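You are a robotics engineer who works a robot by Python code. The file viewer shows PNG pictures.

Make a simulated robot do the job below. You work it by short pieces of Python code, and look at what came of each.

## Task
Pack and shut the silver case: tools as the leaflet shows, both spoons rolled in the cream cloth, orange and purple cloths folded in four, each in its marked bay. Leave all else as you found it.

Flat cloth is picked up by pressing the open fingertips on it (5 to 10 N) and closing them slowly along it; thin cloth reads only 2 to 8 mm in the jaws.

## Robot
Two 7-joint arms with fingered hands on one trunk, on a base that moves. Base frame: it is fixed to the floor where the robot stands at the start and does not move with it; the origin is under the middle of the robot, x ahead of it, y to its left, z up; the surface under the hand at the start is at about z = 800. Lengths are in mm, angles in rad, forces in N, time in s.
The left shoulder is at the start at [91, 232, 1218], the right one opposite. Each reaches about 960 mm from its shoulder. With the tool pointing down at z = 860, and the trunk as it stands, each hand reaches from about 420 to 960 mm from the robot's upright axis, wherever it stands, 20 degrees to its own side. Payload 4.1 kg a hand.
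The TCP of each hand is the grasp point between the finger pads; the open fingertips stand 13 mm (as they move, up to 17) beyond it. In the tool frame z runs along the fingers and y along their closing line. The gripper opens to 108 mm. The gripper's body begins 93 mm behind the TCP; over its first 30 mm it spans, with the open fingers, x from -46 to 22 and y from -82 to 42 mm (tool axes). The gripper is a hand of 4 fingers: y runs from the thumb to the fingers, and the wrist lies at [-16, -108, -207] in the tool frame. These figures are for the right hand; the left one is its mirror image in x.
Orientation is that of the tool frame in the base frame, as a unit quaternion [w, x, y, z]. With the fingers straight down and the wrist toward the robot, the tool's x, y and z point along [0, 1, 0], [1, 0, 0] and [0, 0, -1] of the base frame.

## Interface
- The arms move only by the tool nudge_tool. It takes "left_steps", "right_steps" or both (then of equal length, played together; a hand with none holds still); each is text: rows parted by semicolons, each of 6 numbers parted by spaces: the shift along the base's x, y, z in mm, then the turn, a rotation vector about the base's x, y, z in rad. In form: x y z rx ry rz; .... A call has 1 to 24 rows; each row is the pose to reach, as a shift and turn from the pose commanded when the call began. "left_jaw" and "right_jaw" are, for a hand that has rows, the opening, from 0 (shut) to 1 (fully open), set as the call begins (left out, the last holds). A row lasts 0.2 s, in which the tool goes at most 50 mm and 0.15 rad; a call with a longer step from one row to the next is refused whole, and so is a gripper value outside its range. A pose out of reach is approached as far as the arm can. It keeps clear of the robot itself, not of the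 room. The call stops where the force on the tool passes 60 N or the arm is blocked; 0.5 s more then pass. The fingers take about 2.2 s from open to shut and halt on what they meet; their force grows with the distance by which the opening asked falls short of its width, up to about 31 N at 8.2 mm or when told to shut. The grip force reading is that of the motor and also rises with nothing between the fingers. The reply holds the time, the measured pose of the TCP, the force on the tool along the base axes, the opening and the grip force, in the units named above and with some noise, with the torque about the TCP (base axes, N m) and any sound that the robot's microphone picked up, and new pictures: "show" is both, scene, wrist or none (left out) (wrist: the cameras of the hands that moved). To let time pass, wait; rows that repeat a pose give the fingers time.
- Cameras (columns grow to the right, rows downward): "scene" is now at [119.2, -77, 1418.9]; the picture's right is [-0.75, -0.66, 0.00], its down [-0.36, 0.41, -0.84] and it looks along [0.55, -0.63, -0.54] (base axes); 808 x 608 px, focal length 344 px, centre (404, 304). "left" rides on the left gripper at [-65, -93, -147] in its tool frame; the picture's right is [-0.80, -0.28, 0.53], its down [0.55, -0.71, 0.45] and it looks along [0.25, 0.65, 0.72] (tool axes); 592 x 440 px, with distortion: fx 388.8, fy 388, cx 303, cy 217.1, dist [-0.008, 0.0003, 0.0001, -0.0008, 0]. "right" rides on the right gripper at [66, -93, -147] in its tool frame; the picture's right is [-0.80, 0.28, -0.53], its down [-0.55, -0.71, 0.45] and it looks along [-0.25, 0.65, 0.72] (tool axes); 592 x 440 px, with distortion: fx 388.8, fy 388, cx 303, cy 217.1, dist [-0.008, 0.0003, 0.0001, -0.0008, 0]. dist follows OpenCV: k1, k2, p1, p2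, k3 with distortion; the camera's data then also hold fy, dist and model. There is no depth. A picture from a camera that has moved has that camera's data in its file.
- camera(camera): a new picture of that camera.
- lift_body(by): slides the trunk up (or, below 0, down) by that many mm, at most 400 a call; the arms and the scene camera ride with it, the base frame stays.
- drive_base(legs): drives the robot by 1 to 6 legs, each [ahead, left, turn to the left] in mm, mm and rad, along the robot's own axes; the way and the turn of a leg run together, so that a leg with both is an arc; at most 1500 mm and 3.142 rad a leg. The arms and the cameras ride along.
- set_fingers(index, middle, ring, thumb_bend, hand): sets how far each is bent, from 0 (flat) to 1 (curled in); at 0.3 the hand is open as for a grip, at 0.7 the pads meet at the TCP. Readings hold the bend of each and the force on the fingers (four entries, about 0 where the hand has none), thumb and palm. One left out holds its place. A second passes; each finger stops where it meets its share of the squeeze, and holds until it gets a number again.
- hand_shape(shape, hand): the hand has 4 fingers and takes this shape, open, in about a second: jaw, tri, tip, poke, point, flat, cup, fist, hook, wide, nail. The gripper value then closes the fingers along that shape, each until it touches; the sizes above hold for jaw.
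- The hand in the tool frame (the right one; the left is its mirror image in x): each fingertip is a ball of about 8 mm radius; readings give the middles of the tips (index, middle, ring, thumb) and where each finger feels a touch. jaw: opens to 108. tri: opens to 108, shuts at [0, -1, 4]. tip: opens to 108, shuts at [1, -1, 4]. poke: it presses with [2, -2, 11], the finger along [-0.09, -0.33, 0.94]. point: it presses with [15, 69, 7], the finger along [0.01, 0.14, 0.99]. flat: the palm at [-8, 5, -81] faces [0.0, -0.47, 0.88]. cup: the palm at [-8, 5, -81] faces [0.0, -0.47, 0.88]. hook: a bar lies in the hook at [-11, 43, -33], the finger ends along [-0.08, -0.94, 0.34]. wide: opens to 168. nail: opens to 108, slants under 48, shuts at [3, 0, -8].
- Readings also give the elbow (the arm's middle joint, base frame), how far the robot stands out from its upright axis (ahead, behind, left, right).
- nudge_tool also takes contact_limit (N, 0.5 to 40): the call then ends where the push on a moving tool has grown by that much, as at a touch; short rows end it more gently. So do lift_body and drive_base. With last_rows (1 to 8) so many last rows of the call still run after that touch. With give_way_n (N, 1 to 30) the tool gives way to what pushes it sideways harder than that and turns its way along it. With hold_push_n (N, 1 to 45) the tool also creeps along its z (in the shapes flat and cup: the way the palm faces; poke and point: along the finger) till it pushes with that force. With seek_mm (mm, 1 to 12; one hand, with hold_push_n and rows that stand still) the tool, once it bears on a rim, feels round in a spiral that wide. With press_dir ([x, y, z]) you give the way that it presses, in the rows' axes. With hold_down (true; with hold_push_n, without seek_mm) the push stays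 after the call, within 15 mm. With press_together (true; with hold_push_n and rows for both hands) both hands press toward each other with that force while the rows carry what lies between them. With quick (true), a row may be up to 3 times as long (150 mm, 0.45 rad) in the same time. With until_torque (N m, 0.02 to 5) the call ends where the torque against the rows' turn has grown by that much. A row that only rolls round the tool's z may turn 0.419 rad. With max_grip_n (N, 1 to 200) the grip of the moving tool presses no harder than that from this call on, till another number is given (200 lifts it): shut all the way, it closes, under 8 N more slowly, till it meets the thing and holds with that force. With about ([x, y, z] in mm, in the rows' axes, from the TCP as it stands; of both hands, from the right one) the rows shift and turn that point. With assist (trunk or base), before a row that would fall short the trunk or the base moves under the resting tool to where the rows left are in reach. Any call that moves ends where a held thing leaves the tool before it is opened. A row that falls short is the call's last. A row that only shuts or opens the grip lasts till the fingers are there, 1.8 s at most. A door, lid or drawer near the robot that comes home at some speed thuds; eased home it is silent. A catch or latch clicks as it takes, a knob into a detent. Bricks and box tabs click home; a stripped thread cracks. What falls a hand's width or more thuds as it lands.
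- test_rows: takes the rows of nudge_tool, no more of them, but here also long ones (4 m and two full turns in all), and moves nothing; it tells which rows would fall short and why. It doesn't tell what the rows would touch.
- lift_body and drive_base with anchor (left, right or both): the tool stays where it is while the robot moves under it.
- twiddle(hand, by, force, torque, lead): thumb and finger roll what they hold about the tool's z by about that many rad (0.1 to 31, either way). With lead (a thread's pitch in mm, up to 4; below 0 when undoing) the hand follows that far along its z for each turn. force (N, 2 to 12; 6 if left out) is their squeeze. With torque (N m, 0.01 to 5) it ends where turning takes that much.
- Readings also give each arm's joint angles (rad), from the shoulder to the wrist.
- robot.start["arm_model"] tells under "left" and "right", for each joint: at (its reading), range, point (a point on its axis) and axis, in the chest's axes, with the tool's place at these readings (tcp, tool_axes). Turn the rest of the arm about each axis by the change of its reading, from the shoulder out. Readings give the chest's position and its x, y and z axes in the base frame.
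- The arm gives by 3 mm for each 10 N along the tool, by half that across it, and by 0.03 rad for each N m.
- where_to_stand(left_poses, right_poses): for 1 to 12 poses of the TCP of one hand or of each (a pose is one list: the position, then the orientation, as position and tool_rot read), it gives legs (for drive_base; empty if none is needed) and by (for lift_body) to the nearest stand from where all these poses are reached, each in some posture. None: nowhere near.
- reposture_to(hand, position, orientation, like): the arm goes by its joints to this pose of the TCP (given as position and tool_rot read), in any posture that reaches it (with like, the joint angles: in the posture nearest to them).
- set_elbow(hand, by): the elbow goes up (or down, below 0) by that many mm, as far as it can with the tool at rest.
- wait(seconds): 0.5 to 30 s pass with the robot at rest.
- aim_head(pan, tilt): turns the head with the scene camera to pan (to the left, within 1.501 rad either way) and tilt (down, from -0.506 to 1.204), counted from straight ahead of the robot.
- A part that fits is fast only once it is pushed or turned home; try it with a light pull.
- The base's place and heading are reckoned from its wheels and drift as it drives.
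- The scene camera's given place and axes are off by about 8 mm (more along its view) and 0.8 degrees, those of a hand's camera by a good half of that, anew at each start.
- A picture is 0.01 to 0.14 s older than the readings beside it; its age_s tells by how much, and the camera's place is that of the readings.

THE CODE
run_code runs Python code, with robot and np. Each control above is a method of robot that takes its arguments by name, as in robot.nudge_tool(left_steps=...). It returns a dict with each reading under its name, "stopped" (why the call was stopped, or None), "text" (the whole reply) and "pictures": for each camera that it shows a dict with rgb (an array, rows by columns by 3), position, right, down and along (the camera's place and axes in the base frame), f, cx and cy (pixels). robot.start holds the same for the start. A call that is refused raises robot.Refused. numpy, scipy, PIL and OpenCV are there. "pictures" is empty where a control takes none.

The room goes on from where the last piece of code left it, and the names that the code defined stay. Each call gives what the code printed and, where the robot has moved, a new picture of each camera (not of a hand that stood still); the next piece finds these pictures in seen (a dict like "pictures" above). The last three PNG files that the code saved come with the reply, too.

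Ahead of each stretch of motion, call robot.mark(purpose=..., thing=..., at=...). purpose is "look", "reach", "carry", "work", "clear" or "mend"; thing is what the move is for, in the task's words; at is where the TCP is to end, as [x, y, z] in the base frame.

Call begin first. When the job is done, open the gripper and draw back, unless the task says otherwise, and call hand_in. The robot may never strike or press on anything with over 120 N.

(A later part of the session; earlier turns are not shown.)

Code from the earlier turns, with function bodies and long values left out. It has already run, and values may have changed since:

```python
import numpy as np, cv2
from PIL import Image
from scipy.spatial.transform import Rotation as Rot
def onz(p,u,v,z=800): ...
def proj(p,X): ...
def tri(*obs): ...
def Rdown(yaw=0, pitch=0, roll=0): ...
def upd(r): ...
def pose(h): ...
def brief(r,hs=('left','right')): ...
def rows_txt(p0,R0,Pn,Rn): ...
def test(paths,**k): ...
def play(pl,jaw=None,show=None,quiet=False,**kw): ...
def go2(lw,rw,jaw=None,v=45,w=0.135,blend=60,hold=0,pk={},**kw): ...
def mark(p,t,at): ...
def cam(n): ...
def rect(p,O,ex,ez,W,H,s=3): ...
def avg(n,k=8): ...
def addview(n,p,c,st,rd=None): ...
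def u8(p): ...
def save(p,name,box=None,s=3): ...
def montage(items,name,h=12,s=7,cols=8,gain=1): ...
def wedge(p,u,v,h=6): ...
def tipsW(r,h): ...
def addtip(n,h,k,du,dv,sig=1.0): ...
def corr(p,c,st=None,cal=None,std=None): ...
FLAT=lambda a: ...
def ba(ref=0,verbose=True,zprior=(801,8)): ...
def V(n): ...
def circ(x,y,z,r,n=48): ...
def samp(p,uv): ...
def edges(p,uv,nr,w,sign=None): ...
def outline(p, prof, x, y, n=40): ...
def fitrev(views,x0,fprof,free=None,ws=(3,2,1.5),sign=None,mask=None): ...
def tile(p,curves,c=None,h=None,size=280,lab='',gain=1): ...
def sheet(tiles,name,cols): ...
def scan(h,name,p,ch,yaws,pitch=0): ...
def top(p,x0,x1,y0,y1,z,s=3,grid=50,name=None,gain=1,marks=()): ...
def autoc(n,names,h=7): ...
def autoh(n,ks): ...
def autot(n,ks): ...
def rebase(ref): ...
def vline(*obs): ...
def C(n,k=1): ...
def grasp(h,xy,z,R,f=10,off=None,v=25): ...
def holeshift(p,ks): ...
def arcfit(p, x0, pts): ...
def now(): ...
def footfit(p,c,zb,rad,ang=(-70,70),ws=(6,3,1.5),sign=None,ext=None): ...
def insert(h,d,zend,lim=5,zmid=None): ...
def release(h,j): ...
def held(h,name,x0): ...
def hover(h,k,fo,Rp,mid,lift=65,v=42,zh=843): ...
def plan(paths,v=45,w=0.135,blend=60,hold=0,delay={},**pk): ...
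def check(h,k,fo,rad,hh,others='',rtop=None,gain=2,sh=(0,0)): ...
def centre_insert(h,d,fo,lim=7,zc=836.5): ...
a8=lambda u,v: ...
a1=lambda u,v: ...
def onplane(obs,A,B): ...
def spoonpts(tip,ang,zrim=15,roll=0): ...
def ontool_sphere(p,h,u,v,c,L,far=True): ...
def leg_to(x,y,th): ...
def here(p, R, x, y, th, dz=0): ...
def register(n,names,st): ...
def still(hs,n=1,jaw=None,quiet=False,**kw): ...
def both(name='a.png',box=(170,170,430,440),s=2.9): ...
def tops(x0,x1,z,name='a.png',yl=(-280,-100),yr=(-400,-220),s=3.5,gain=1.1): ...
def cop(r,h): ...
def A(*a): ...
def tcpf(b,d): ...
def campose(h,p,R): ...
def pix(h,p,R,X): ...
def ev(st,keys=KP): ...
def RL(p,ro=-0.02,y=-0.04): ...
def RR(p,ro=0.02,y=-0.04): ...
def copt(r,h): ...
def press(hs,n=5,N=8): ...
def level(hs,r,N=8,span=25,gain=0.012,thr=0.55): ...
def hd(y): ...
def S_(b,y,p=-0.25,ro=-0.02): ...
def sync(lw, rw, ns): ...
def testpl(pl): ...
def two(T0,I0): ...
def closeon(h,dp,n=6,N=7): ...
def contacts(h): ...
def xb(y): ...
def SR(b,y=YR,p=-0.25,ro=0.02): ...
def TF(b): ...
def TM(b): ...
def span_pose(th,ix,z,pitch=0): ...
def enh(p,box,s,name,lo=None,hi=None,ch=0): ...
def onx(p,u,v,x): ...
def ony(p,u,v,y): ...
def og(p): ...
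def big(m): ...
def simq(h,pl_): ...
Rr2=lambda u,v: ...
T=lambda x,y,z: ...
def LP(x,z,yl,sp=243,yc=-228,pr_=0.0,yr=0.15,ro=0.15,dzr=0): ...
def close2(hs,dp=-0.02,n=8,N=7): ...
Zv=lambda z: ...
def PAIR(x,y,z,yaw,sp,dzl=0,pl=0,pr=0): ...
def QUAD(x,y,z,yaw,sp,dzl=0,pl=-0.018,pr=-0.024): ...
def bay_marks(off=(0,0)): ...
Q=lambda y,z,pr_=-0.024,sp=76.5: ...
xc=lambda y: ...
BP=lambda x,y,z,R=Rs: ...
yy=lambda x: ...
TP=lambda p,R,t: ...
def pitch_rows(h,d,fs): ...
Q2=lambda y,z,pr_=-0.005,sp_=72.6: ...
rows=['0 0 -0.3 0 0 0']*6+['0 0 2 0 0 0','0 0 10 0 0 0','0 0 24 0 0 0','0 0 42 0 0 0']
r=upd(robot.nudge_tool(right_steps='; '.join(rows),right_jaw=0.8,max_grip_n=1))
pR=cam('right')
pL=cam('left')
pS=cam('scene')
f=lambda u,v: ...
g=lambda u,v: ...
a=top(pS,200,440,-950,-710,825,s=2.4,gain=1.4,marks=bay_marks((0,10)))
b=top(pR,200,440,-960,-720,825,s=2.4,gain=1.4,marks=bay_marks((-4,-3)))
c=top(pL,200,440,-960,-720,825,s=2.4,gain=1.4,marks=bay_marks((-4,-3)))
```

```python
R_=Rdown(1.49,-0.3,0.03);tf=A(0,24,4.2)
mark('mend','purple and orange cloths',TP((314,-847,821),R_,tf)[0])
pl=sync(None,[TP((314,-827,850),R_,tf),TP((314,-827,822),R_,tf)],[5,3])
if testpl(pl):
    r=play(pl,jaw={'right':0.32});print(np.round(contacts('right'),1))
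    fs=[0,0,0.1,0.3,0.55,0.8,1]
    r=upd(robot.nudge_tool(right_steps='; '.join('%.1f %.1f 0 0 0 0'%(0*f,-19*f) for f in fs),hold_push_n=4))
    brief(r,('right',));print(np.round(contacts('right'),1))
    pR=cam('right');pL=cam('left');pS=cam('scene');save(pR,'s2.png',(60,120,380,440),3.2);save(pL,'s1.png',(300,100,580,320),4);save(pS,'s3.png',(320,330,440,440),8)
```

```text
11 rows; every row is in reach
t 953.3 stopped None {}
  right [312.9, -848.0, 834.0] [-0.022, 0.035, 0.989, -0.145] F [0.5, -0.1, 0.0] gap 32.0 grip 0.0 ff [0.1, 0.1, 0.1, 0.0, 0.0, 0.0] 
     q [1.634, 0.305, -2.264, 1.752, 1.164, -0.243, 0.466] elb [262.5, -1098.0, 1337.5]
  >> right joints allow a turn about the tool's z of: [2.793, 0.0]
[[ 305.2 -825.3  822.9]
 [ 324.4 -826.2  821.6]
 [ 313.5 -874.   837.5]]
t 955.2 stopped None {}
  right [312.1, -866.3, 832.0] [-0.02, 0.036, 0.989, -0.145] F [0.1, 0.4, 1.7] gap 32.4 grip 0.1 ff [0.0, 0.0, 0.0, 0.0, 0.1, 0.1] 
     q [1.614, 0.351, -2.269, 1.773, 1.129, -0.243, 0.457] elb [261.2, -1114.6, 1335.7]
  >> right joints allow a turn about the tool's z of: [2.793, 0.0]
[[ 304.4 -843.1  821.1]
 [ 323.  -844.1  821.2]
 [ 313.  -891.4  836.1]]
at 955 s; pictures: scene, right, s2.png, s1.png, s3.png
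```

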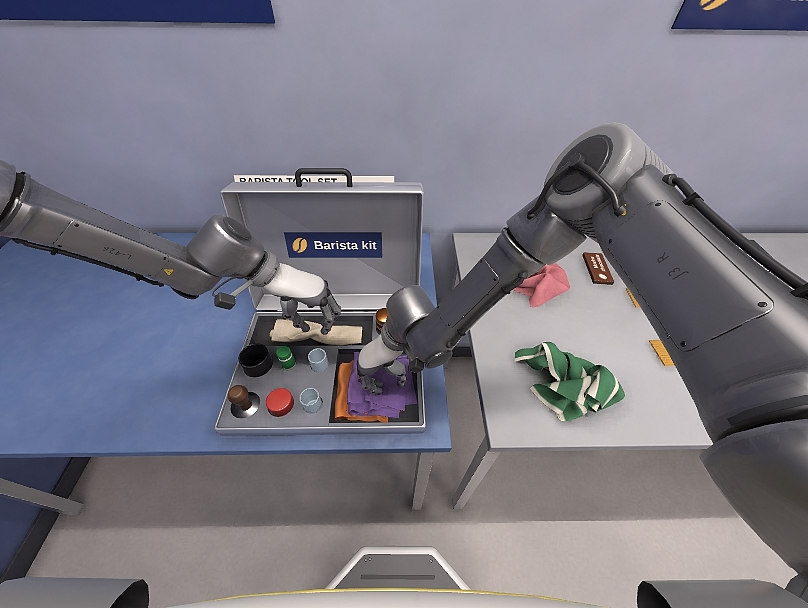

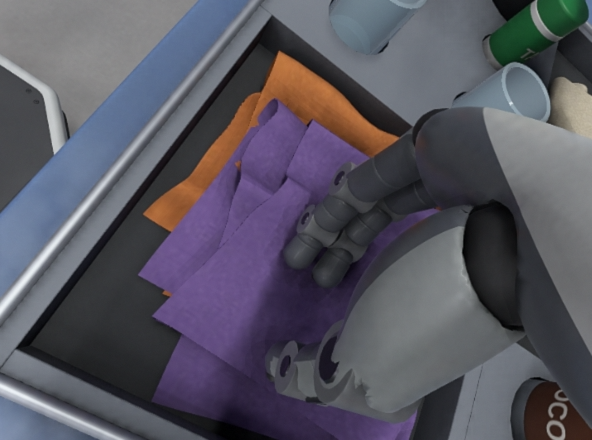

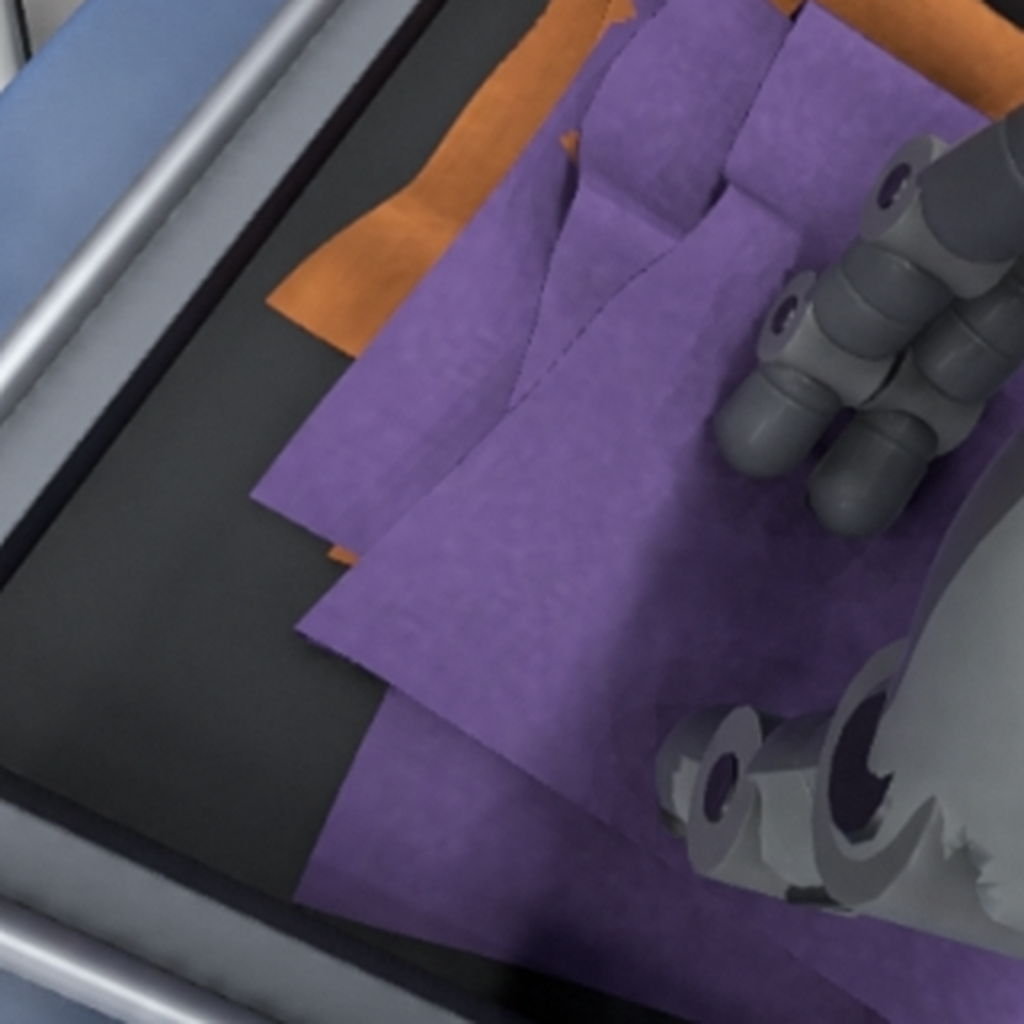

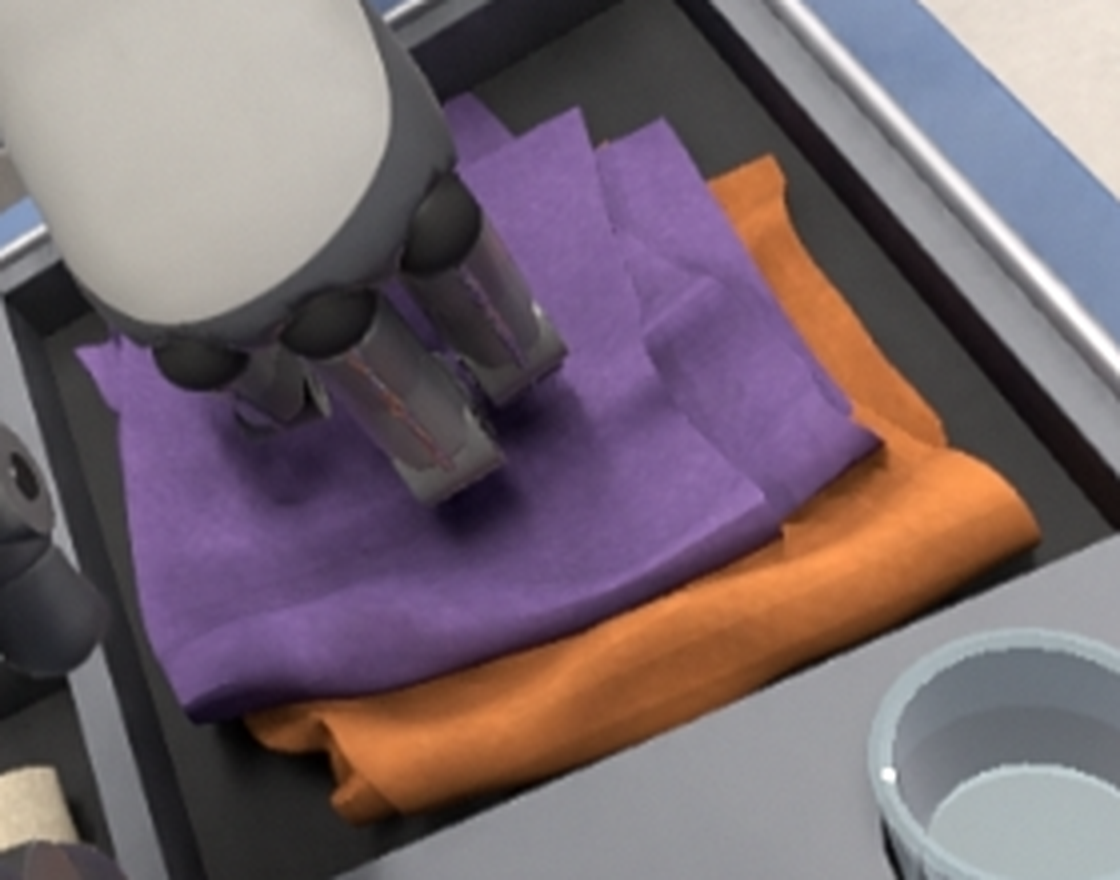

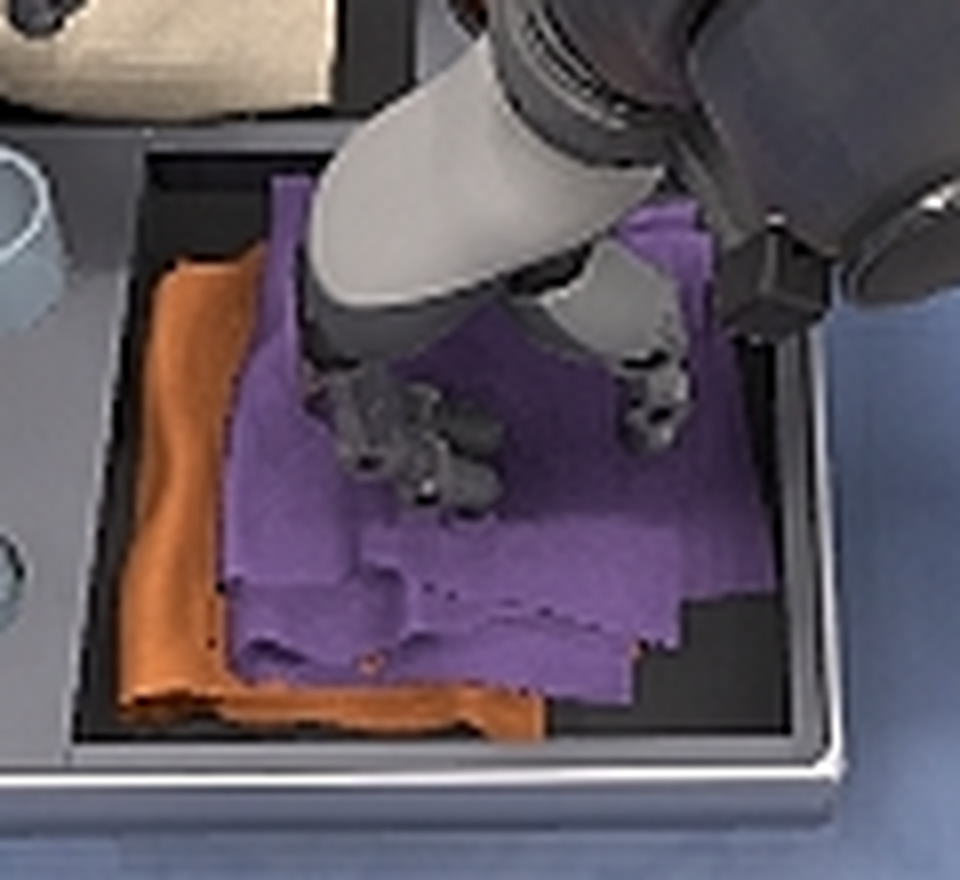

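```python
save(pS,'s1.png',(210,150,440,330),5)
ly=-0.06;U=A(np.cos(ly),np.sin(ly),0);V=A(-np.sin(ly),np.cos(ly),0);ZZ=A(0,0,1)
H0=A(536,-745,833);RAD=348
def Rl(p,s):
    # pitch p in the lid's plane, slant s (wrist to the left)
    yt=np.cos(p)*U+np.sin(p)*ZZ;ap=np.sin(p)*U-np.cos(p)*ZZ;zt=np.cos(s)*ap-np.sin(s)*V
    return np.stack([np.cross(yt,zt),yt,zt],1)
def barp(a): return H0+RAD*(np.cos(a)*U+np.sin(a)*ZZ)
a0=np.radians(71.4);a1=np.radians(176.4)
for s in (0,0.25,0.45):
  for p1 in (0.5,0.7):
    P=[];Rs=[]
    R=Rl(0.3,s);P+= [A(430,-725,1130),barp(a0)-R[:,2]*60];Rs+=[Rdown(-0.8,0.1,0),R]
    for f in np.linspace(0,1,12):
        R=Rl(0.3+(p1-0.3)*f,s);P.append(barp(a0+(a1-a0)*f)+R[:,2]*13);Rs.append(R)
    t=robot.test_rows(left_steps=rows_txt(*pose('left'),np.array(P),np.array(Rs)))
    print(s,p1,' | '.join(l for l in t['text'].split('\n') if 'fingertips at' not in l)[:600])
print([l for l in r['text'].split('\n') if l.startswith(('stands','trunk','chest'))])
```

```text
0 0.5 left hand would fall short: row 8, 9, 10, 11, 12, 13, 14 (row 8: joint 3, 4 at its end (1 is at the shoulder); short by 9.0 mm and 0.0 rad; another posture of the arm reaches the last pose; with assist the robot looks for a place from which the rows are in reach)
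0 0.7 left hand would fall short: row 8, 9, 10, 11, 12, 13, 14 (row 8: joint 3, 4 at its end (1 is at the shoulder); short by 14.0 mm and 0.017 rad; another posture of the arm reaches the last pose; with assist the robot looks for a place from which the rows are in reach)
0.25 0.5 left hand would fall short: row 9, 10, 11, 12, 13 (row 9: joint 3, 4 at its end (1 is at the shoulder); short by 38.0 mm and 0.017 rad; another posture of the arm reaches the last pose; with assist the robot looks for a place from which the rows are in reach)
0.25 0.7 left hand would fall short: row 9, 10, 11, 12 (row 9: joint 3, 4 at its end (1 is at the shoulder); short by 36.0 mm and 0.017 rad; another posture of the arm reaches the last pose; with assist the robot looks for a place from which the rows are in reach)
0.45 0.5 every row is in reach
0.45 0.7 every row is in reach
['trunk travel left (down, up): [-822.0, 118.0]', 'stands out: [620.0, 289.0, 546.0, 309.0]', 'chest position: [-182.8, -842.4, 1315.7]', 'chest axes: [[0.9959, -0.0909, -0.0045], [0.0908, 0.9959, -0.0013], [0.0046, 0.0008, 1.0]]']
at 955 s; pictures: scene, s1.png
```

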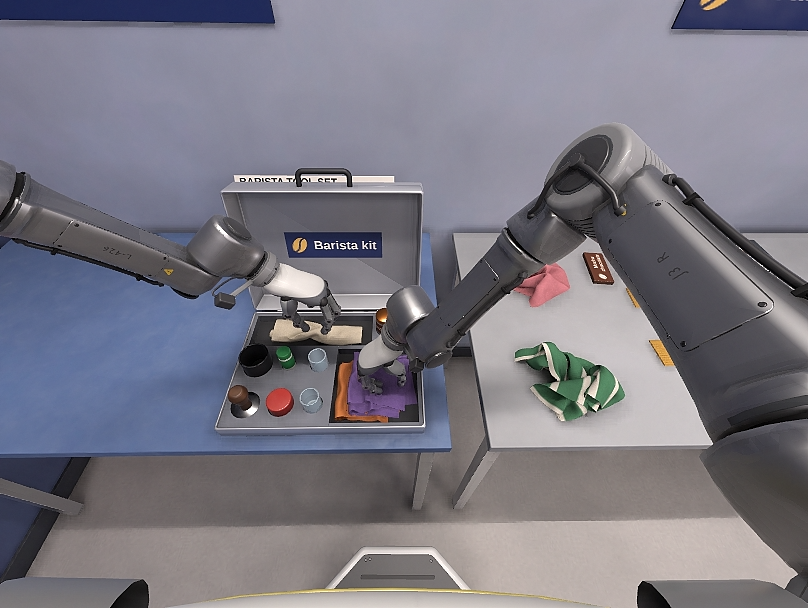

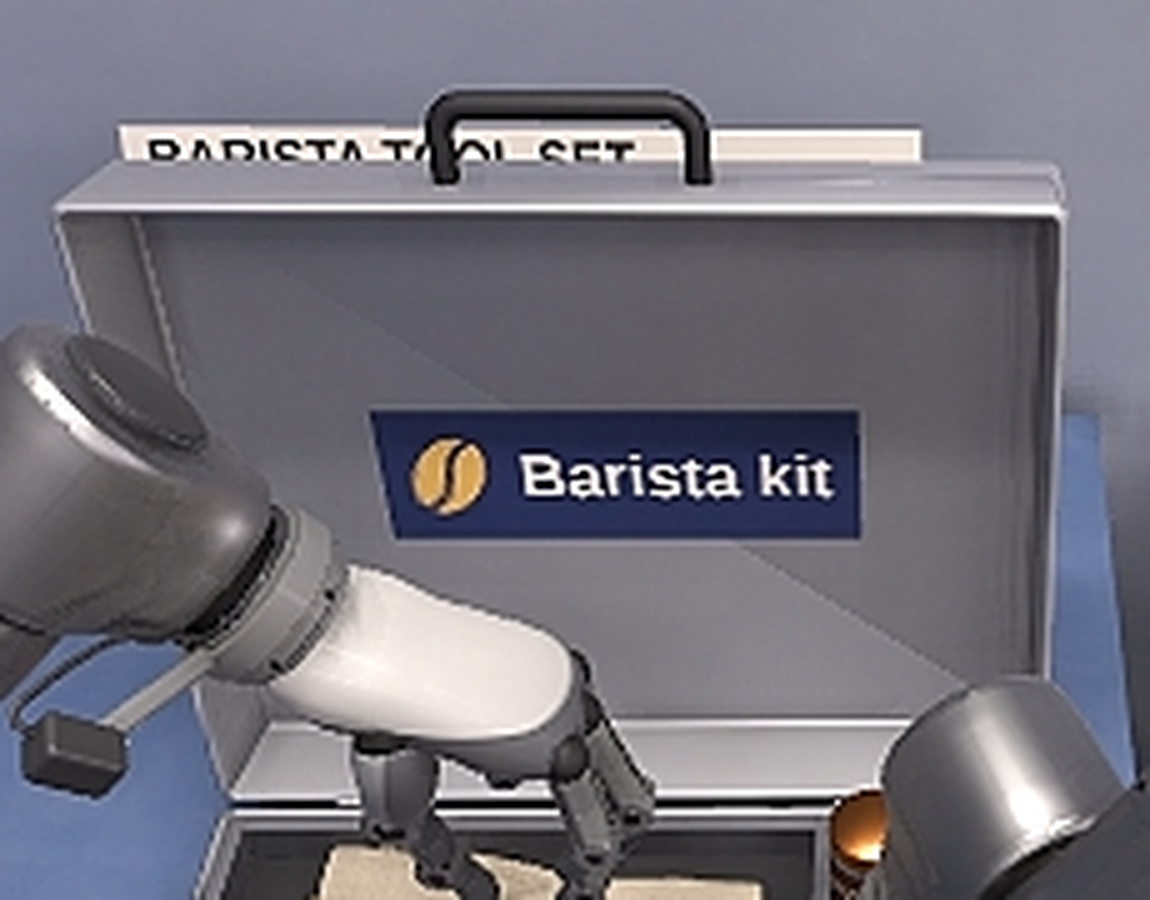

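```python
Rg=Rl(0.3,0.47);pre=barp(a0)-Rg[:,2]*62-U*18
mark('reach','silver case lid handle',barp(a0)+Rg[:,2]*11)
pr_=pose('right')
lw=[(A(388,-718,1010),Rdown(-1.45,0,-0.02)),(A(440,-700,1150),Rdown(-0.9,0.1,-0.15)),(A(530,-705,1232),Rot.from_matrix(Rdown(-0.3,0,0)@Rdown(0,0,0).T).as_matrix()@Rg),(pre,Rg)]
rw=[(pr_[0]+A(-2,-2,65),pr_[1]),(A(285,-985,985),Rdown(1.25,-0.1,0)),(A(245,-1090,1010),Rdown(1.0,0,0)),(A(225,-1135,1012),Rdown(0.85,0,0))]
pl=sync(lw,rw,[3,6,6,4])
if testpl(pl):
    r=play(pl,jaw={'left':0.42,'right':0.6})
    pL=cam('left');pR=cam('right');pS=cam('scene');save(pS,'s3.png',(200,290,440,450),5)
    print(pre,proj(pL,barp(a0)))
```

```text
22 rows; every row is in reach
t 960.7 stopped None {}
  left [614.1, -720.7, 1217.4] [0.263, 0.726, 0.632, -0.071] F [1.0, -0.3, -0.4] gap 43.9 grip 0.0 ff [0.1, 0.0, 0.0, 0.0, 0.1, 0.0] 
     q [1.703, 1.185, -1.923, 1.737, 0.517, -0.304, 2.016] elb [210.5, -390.7, 1448.0]
  right [224.7, -1136.8, 1012.5] [-0.002, 0.351, 0.936, -0.003] F [0.6, -0.5, 0.1] gap 63.3 grip 0.1 ff [0.1, 0.1, 0.0, 0.0, 0.0, 0.1] 
     q [1.379, 1.581, -2.047, 2.475, 0.538, -0.375, 0.778] elb [-24.9, -1451.0, 1398.2]
  >> left joints allow a turn about the tool's z of: [1.92, -2.618]
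  >> right joints allow a turn about the tool's z of: [0.524, -0.349]
[ 614.21 -721.57 1215.63] [348.17 308.94]
at 961 s; pictures: scene, right, left, s3.png
```

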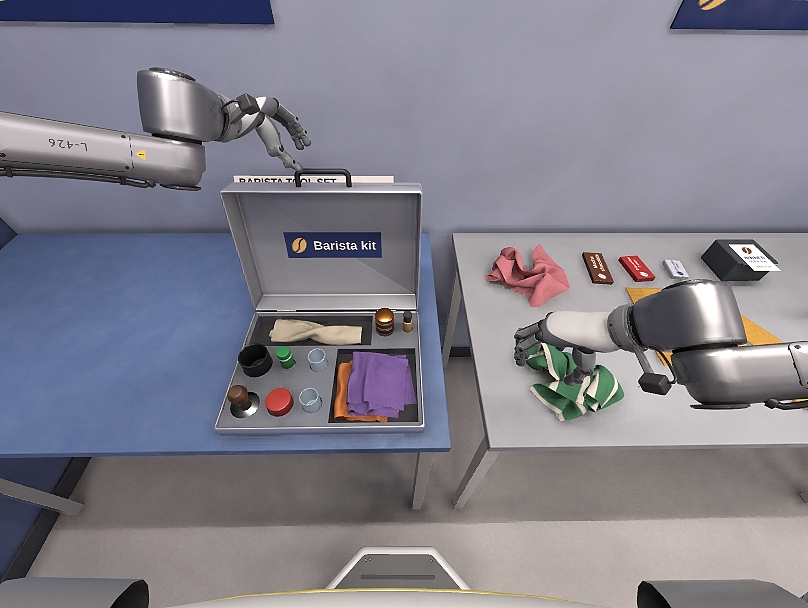

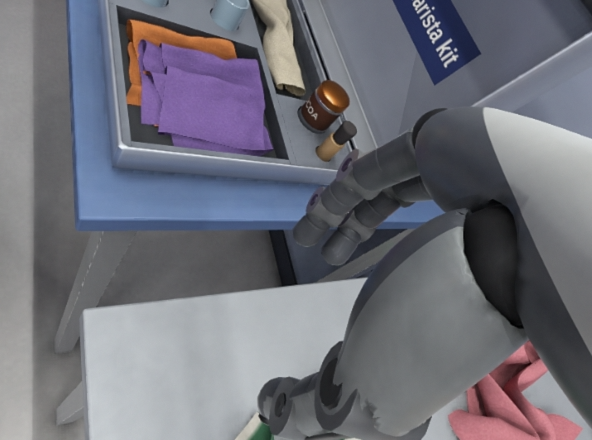

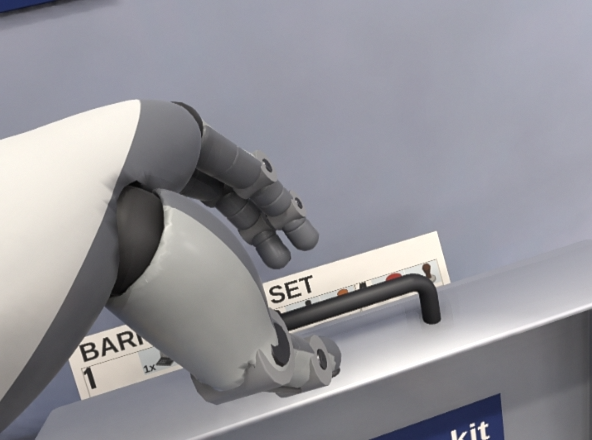

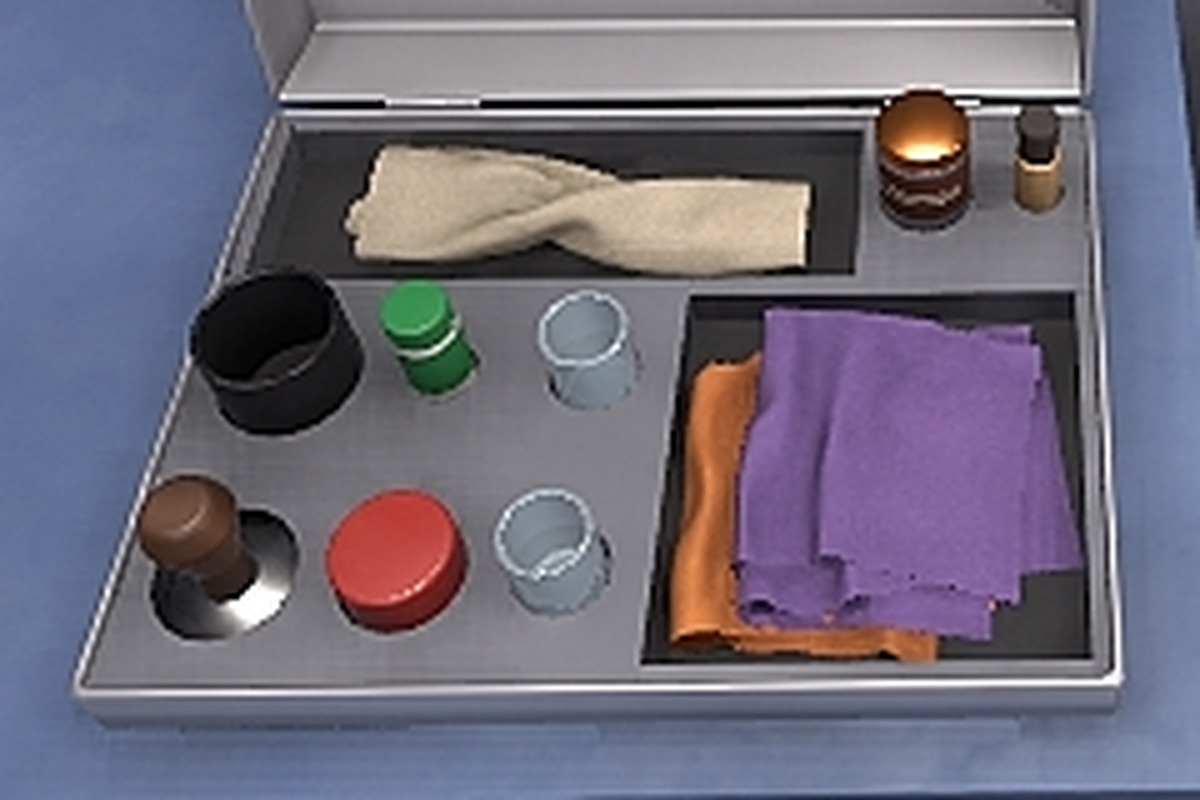

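```python
save(pL,'s1.png',(260,240,480,400),6)
save(pR,'s2.png',(260,0,592,200),4.5)
save(pS,'s3.png',(280,155,440,330),7)
print(pL['position'],pS['position'],pR['position'])
```

```text
[ 479.4 -704.4 1345.1] [ -49.7 -858.  1515.3] [  116.1 -1160.8  1160.2]
at 961 s; pictures: s1.png, s2.png, s3.png
```

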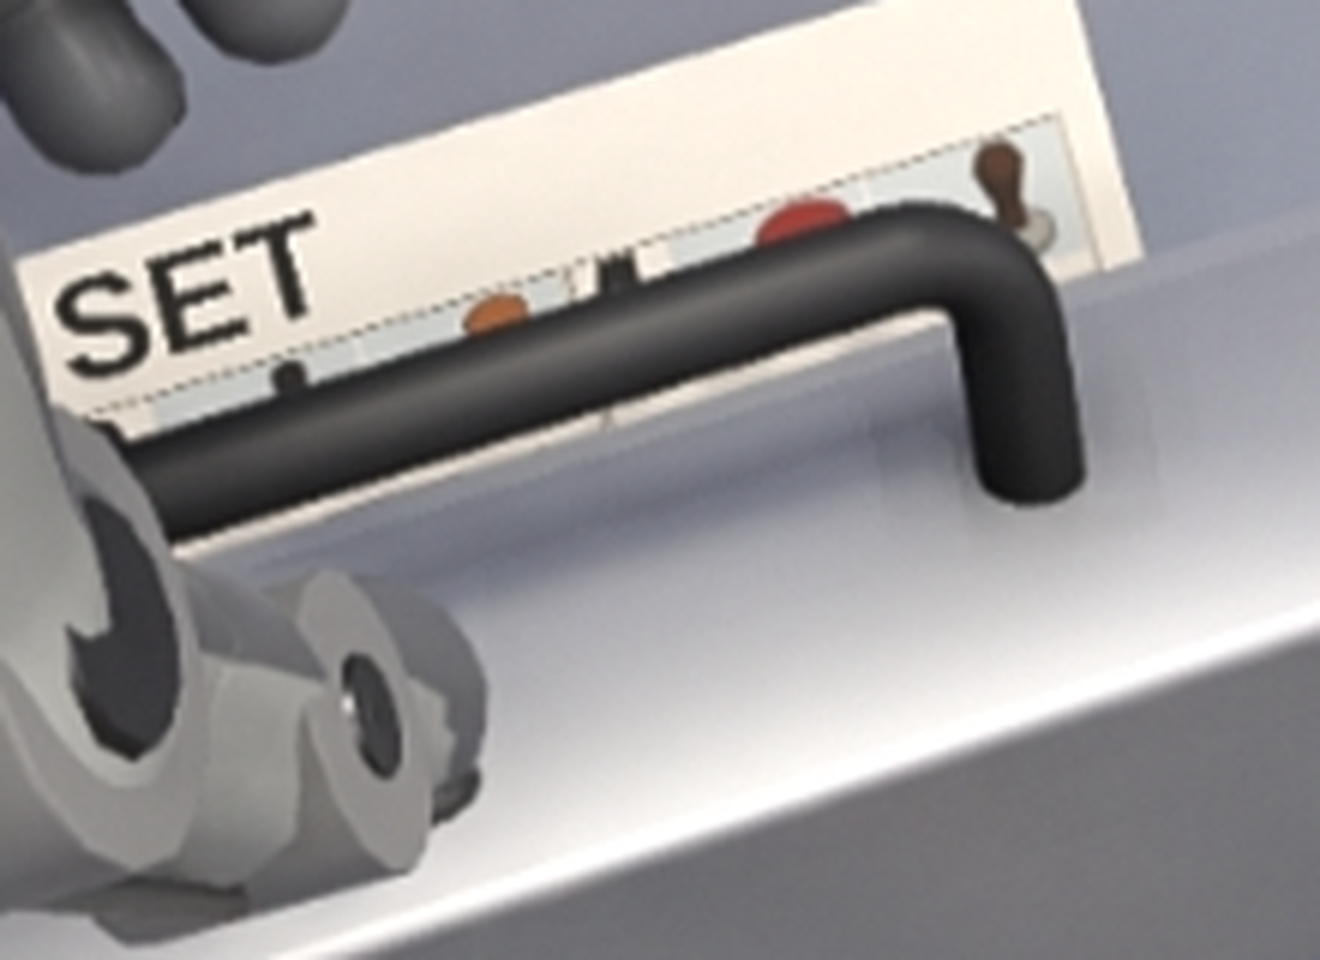

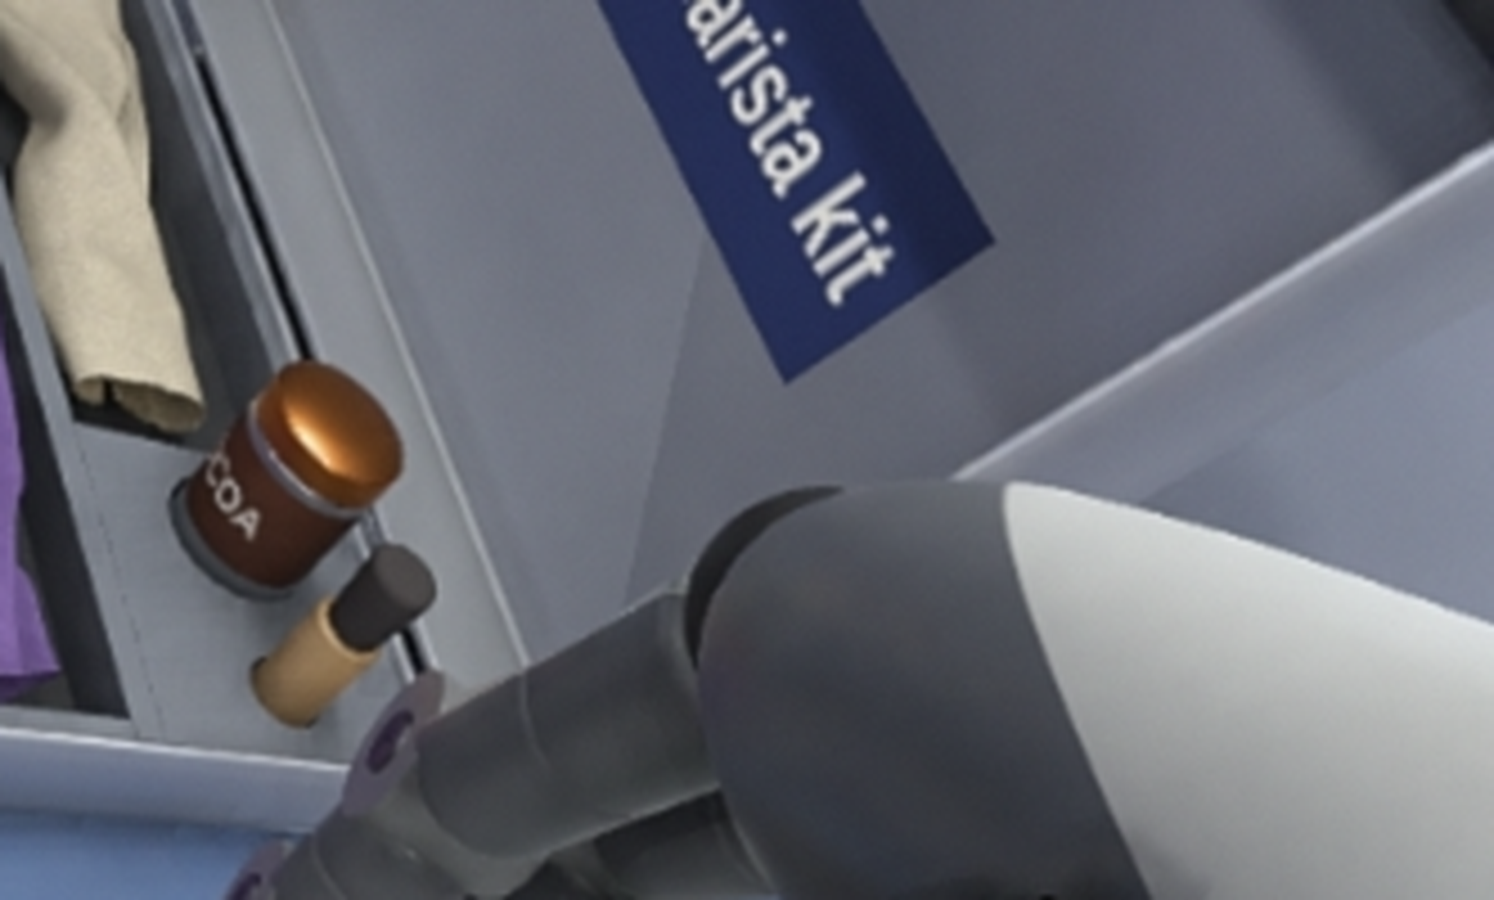

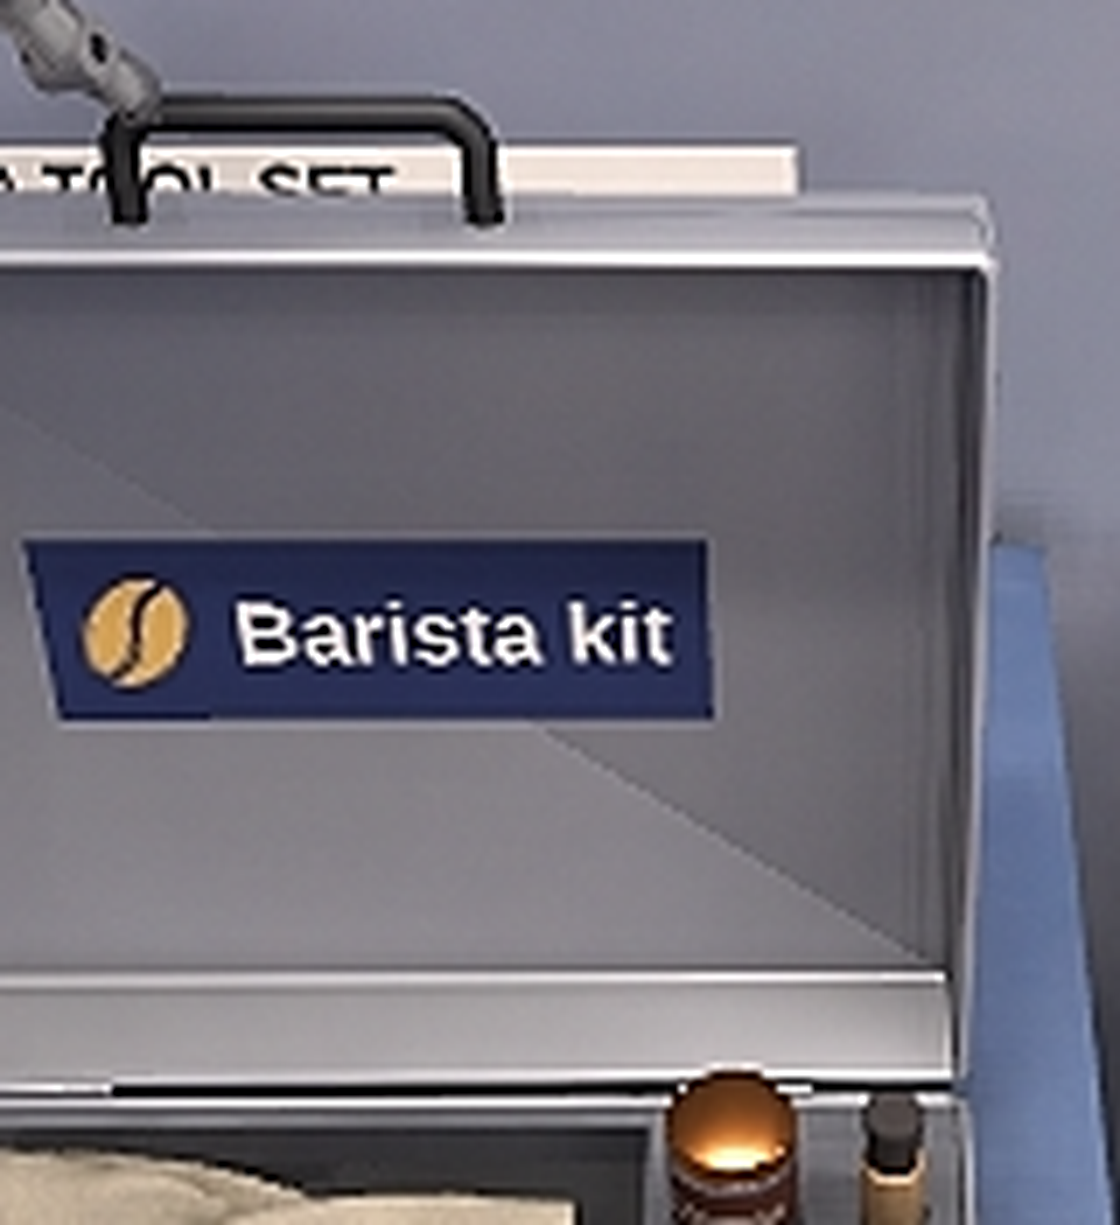

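```python
lab,e=tri((pR,481.1,53.6),(pL,501,394));print('label',lab,e,'scene pred',proj(pS,lab),'seen',(381,232.1))
print('thumb',contacts('left')[2],proj(pS,contacts('left')[2]))
d=proj(pS,lab)-A(381,232.1,0)[:2] if False else proj(pS,lab)-np.array([381,232.1])
S_=lambda u,v:(pS,280+u/7+d[0],155+v/7+d[1])
foot=tri((pL,260+1032/6,240+478/6),S_(486,220));print('foot',foot)
knee=tri((pL,260+978/6,240+275/6),S_(468,126));print('knee',knee)
def ray(p,u,v):
    a=onz(p,u,v,0);o=np.array(p['position']);return o,(a-o)/np.linalg.norm(a-o)
def plane_line(p,a,b):
    o,r1=ray(p,*a);_,r2=ray(p,*b);n=np.cross(r1,r2);n/=np.linalg.norm(n);return n,n@o
def line2(pa,a1,a2,pb,b1,b2,y):
    n1,d1=plane_line(pa,a1,a2);n2,d2=plane_line(pb,b1,b2)
    return np.linalg.solve(np.array([n1,n2,[0,1,0]]),np.array([d1,d2,y]))
sp_=lambda u,v:S_(u,v)[1:]
for y in (-720,-750,-780):
    print('bar',line2(pL,(260+200/6,240+479/6),(260+850/6,240+272/6),pS,sp_(200,112),sp_(430,114),y),
          'edge',line2(pL,(260+340/6,240+945/6),(260+1300/6,240+612/6),pS,sp_(100,258),sp_(900,260),y))
for z in (831,835,838):
    print(z,'hinge R',onz(pR,260+205/4.5,70/4.5,z),onz(pR,260+300/4.5,345/4.5,z),onz(pR,260+412/4.5,655/4.5,z),'S',onz(*S_(300,1090),z),onz(*S_(880,1087),z))
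print('near rim',[np.round(onz(pR,u,v,835),1) for u,v in ((104,20),(117,145))],[np.round(onz(pS,200+u/5,290+v/5,835),1) for u,v in ((85,690),(1115,682),(280,112),(1085,112))])
```

```text
label [ 635.59 -870.09 1008.43] [0.5, 0.5] scene pred [383.56 228.  ] seen (381, 232.1)
thumb [ 586.37 -717.64 1204.25] [298.46 162.16]
foot (array([ 642.4 , -807.89, 1127.51]), [0.2, 0.2])
knee (array([ 648.89, -805.64, 1154.83]), [0.4, 0.4])
Traceback (most recent call last):
  File "code2", line 18, in onz
    o,d=ray(p,u,v); return o+d*(z-o[2])/d[2]
        ~~~^^^^^^^
  File "code373", line 8, in ray
    a=onz(p,u,v,0);o=np.array(p['position']);return o,(a-o)/np.linalg.norm(a-o)
  File "code2", line 18, in onz
    o,d=ray(p,u,v); return o+d*(z-o[2])/d[2]
        ~~~^^^^^^^
  File "code373", line 8, in ray
    a=onz(p,u,v,0);o=np.array(p['position']);return o,(a-o)/np.linalg.norm(a-o)
RecursionError: maximum recursion depth exceeded
at 961 s; pictures: none, as the robot has not moved
```

```python
print([k for k in pL if k!='rgb'])
def ray(p,u,v):
    K=np.array([[p['f'],0,p['cx']],[0,p.get('fy',p['f']),p['cy']],[0,0,1.]])
    dist=np.array(p['dist'],float) if p.get('dist') is not None else np.zeros(5)
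    x,y=cv2.undistortPoints(np.array([[[u,v]]],float),K,dist)[0,0]
    dd=x*np.array(p['right'])+y*np.array(p['down'])+np.array(p['along'])
    return np.array(p['position'],float),dd/np.linalg.norm(dd)
for p_ in (pL,pR,pS): print(proj(p_,onz(p_,420,150 if p_ is not pL else 300,900)))
for y in (-720,-750,-780):
    print('bar',line2(pL,(260+200/6,240+479/6),(260+850/6,240+272/6),pS,sp_(200,112),sp_(430,114),y),
          'edge',line2(pL,(260+340/6,240+945/6),(260+1300/6,240+612/6),pS,sp_(100,258),sp_(900,260),y))
for z in (831,835,838):
    print(z,'hinge R',onz(pR,260+205/4.5,70/4.5,z),onz(pR,260+300/4.5,345/4.5,z),onz(pR,260+412/4.5,655/4.5,z),'S',onz(*S_(300,1090),z),onz(*S_(880,1087),z))
print('near rim',[np.round(onz(pR,u,v,835),1) for u,v in ((104,20),(117,145))],[np.round(onz(pS,200+u/5,290+v/5,835),1) for u,v in ((85,690),(1115,682),(280,112),(1085,112))])
```

```text
['position', 'right', 'down', 'along', 'f', 'cx', 'cy', 'fy', 'dist', 'model', 'age_s']
[419.94 299.99]
[420.02 149.98]
[420.01 149.97]
bar [ 660.17 -720.   1157.08] edge [ 618.08 -720.   1133.21]
bar [ 658.73 -750.   1156.14] edge [ 616.33 -750.   1132.56]
bar [ 657.3  -780.   1155.21] edge [ 614.57 -780.   1131.92]
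831 hinge R [ 551.58 -630.64  831.  ] [ 538.76 -770.74  831.  ] [ 529.01 -903.95  831.  ] S [ 552.25 -705.62  831.  ] [ 534.2  -921.68  831.  ]
835 hinge R [ 546.29 -637.08  835.  ] [ 533.62 -775.48  835.  ] [ 523.99 -907.07  835.  ] S [ 548.74 -706.51  835.  ] [ 530.79 -921.31  835.  ]
838 hinge R [ 542.32 -641.91  838.  ] [ 529.77 -779.03  838.  ] [ 520.23 -909.41  838.  ] S [ 546.1  -707.17  838.  ] [ 528.23 -921.03  838.  ]
near rim [array([ 215.3, -764. ,  835. ]), array([ 204.9, -929. ,  835. ])] [array([ 246.5, -510.1,  835. ]), array([ 212.8, -919.6,  835. ]), array([ 545. , -530.4,  835. ]), array([ 507.9, -941.5,  835. ])]
at 961 s; pictures: none, as the robot has not moved
```

```python
ly=-0.068;U=A(np.cos(ly),np.sin(ly),0);V=A(-np.sin(ly),np.cos(ly),0)
pL1=pL;Bar=A(654,-752,1159);Rg=Rl(0.08,0.47)
pl=sync([(Bar-Rg[:,2]*42,Rg),(Bar-Rg[:,2]*10,Rg)],None,[3,2])
if testpl(pl):
    r=play(pl,jaw={'left':0.28});print(np.round(contacts('left'),1))
    pL=cam('left');save(pL,'s1.png',(240,180,540,420),4.5)
    pS=cam('scene');save(pS,'s3.png',(260,120,400,210),8)
```

```text
8 rows; every row is in reach
t 962.6 stopped None {}
  left [653.0, -749.0, 1167.3] [0.185, 0.715, 0.659, -0.141] F [-0.4, -0.3, -0.1] gap 31.2 grip 0.0 ff [0.1, 0.0, 0.0, 0.0, 0.1, 0.0] 
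     q [1.943, 0.86, -2.405, 1.484, 1.061, -0.002, 1.897] elb [253.0, -506.0, 1491.9]
  >> left joints allow a turn about the tool's z of: [1.222, -0.175]
[[ 676.  -760.8 1169.5]
 [ 675.2 -744.3 1161.9]
 [ 629.8 -748.5 1163.1]]
at 963 s; pictures: scene, left, s1.png, s3.png
```

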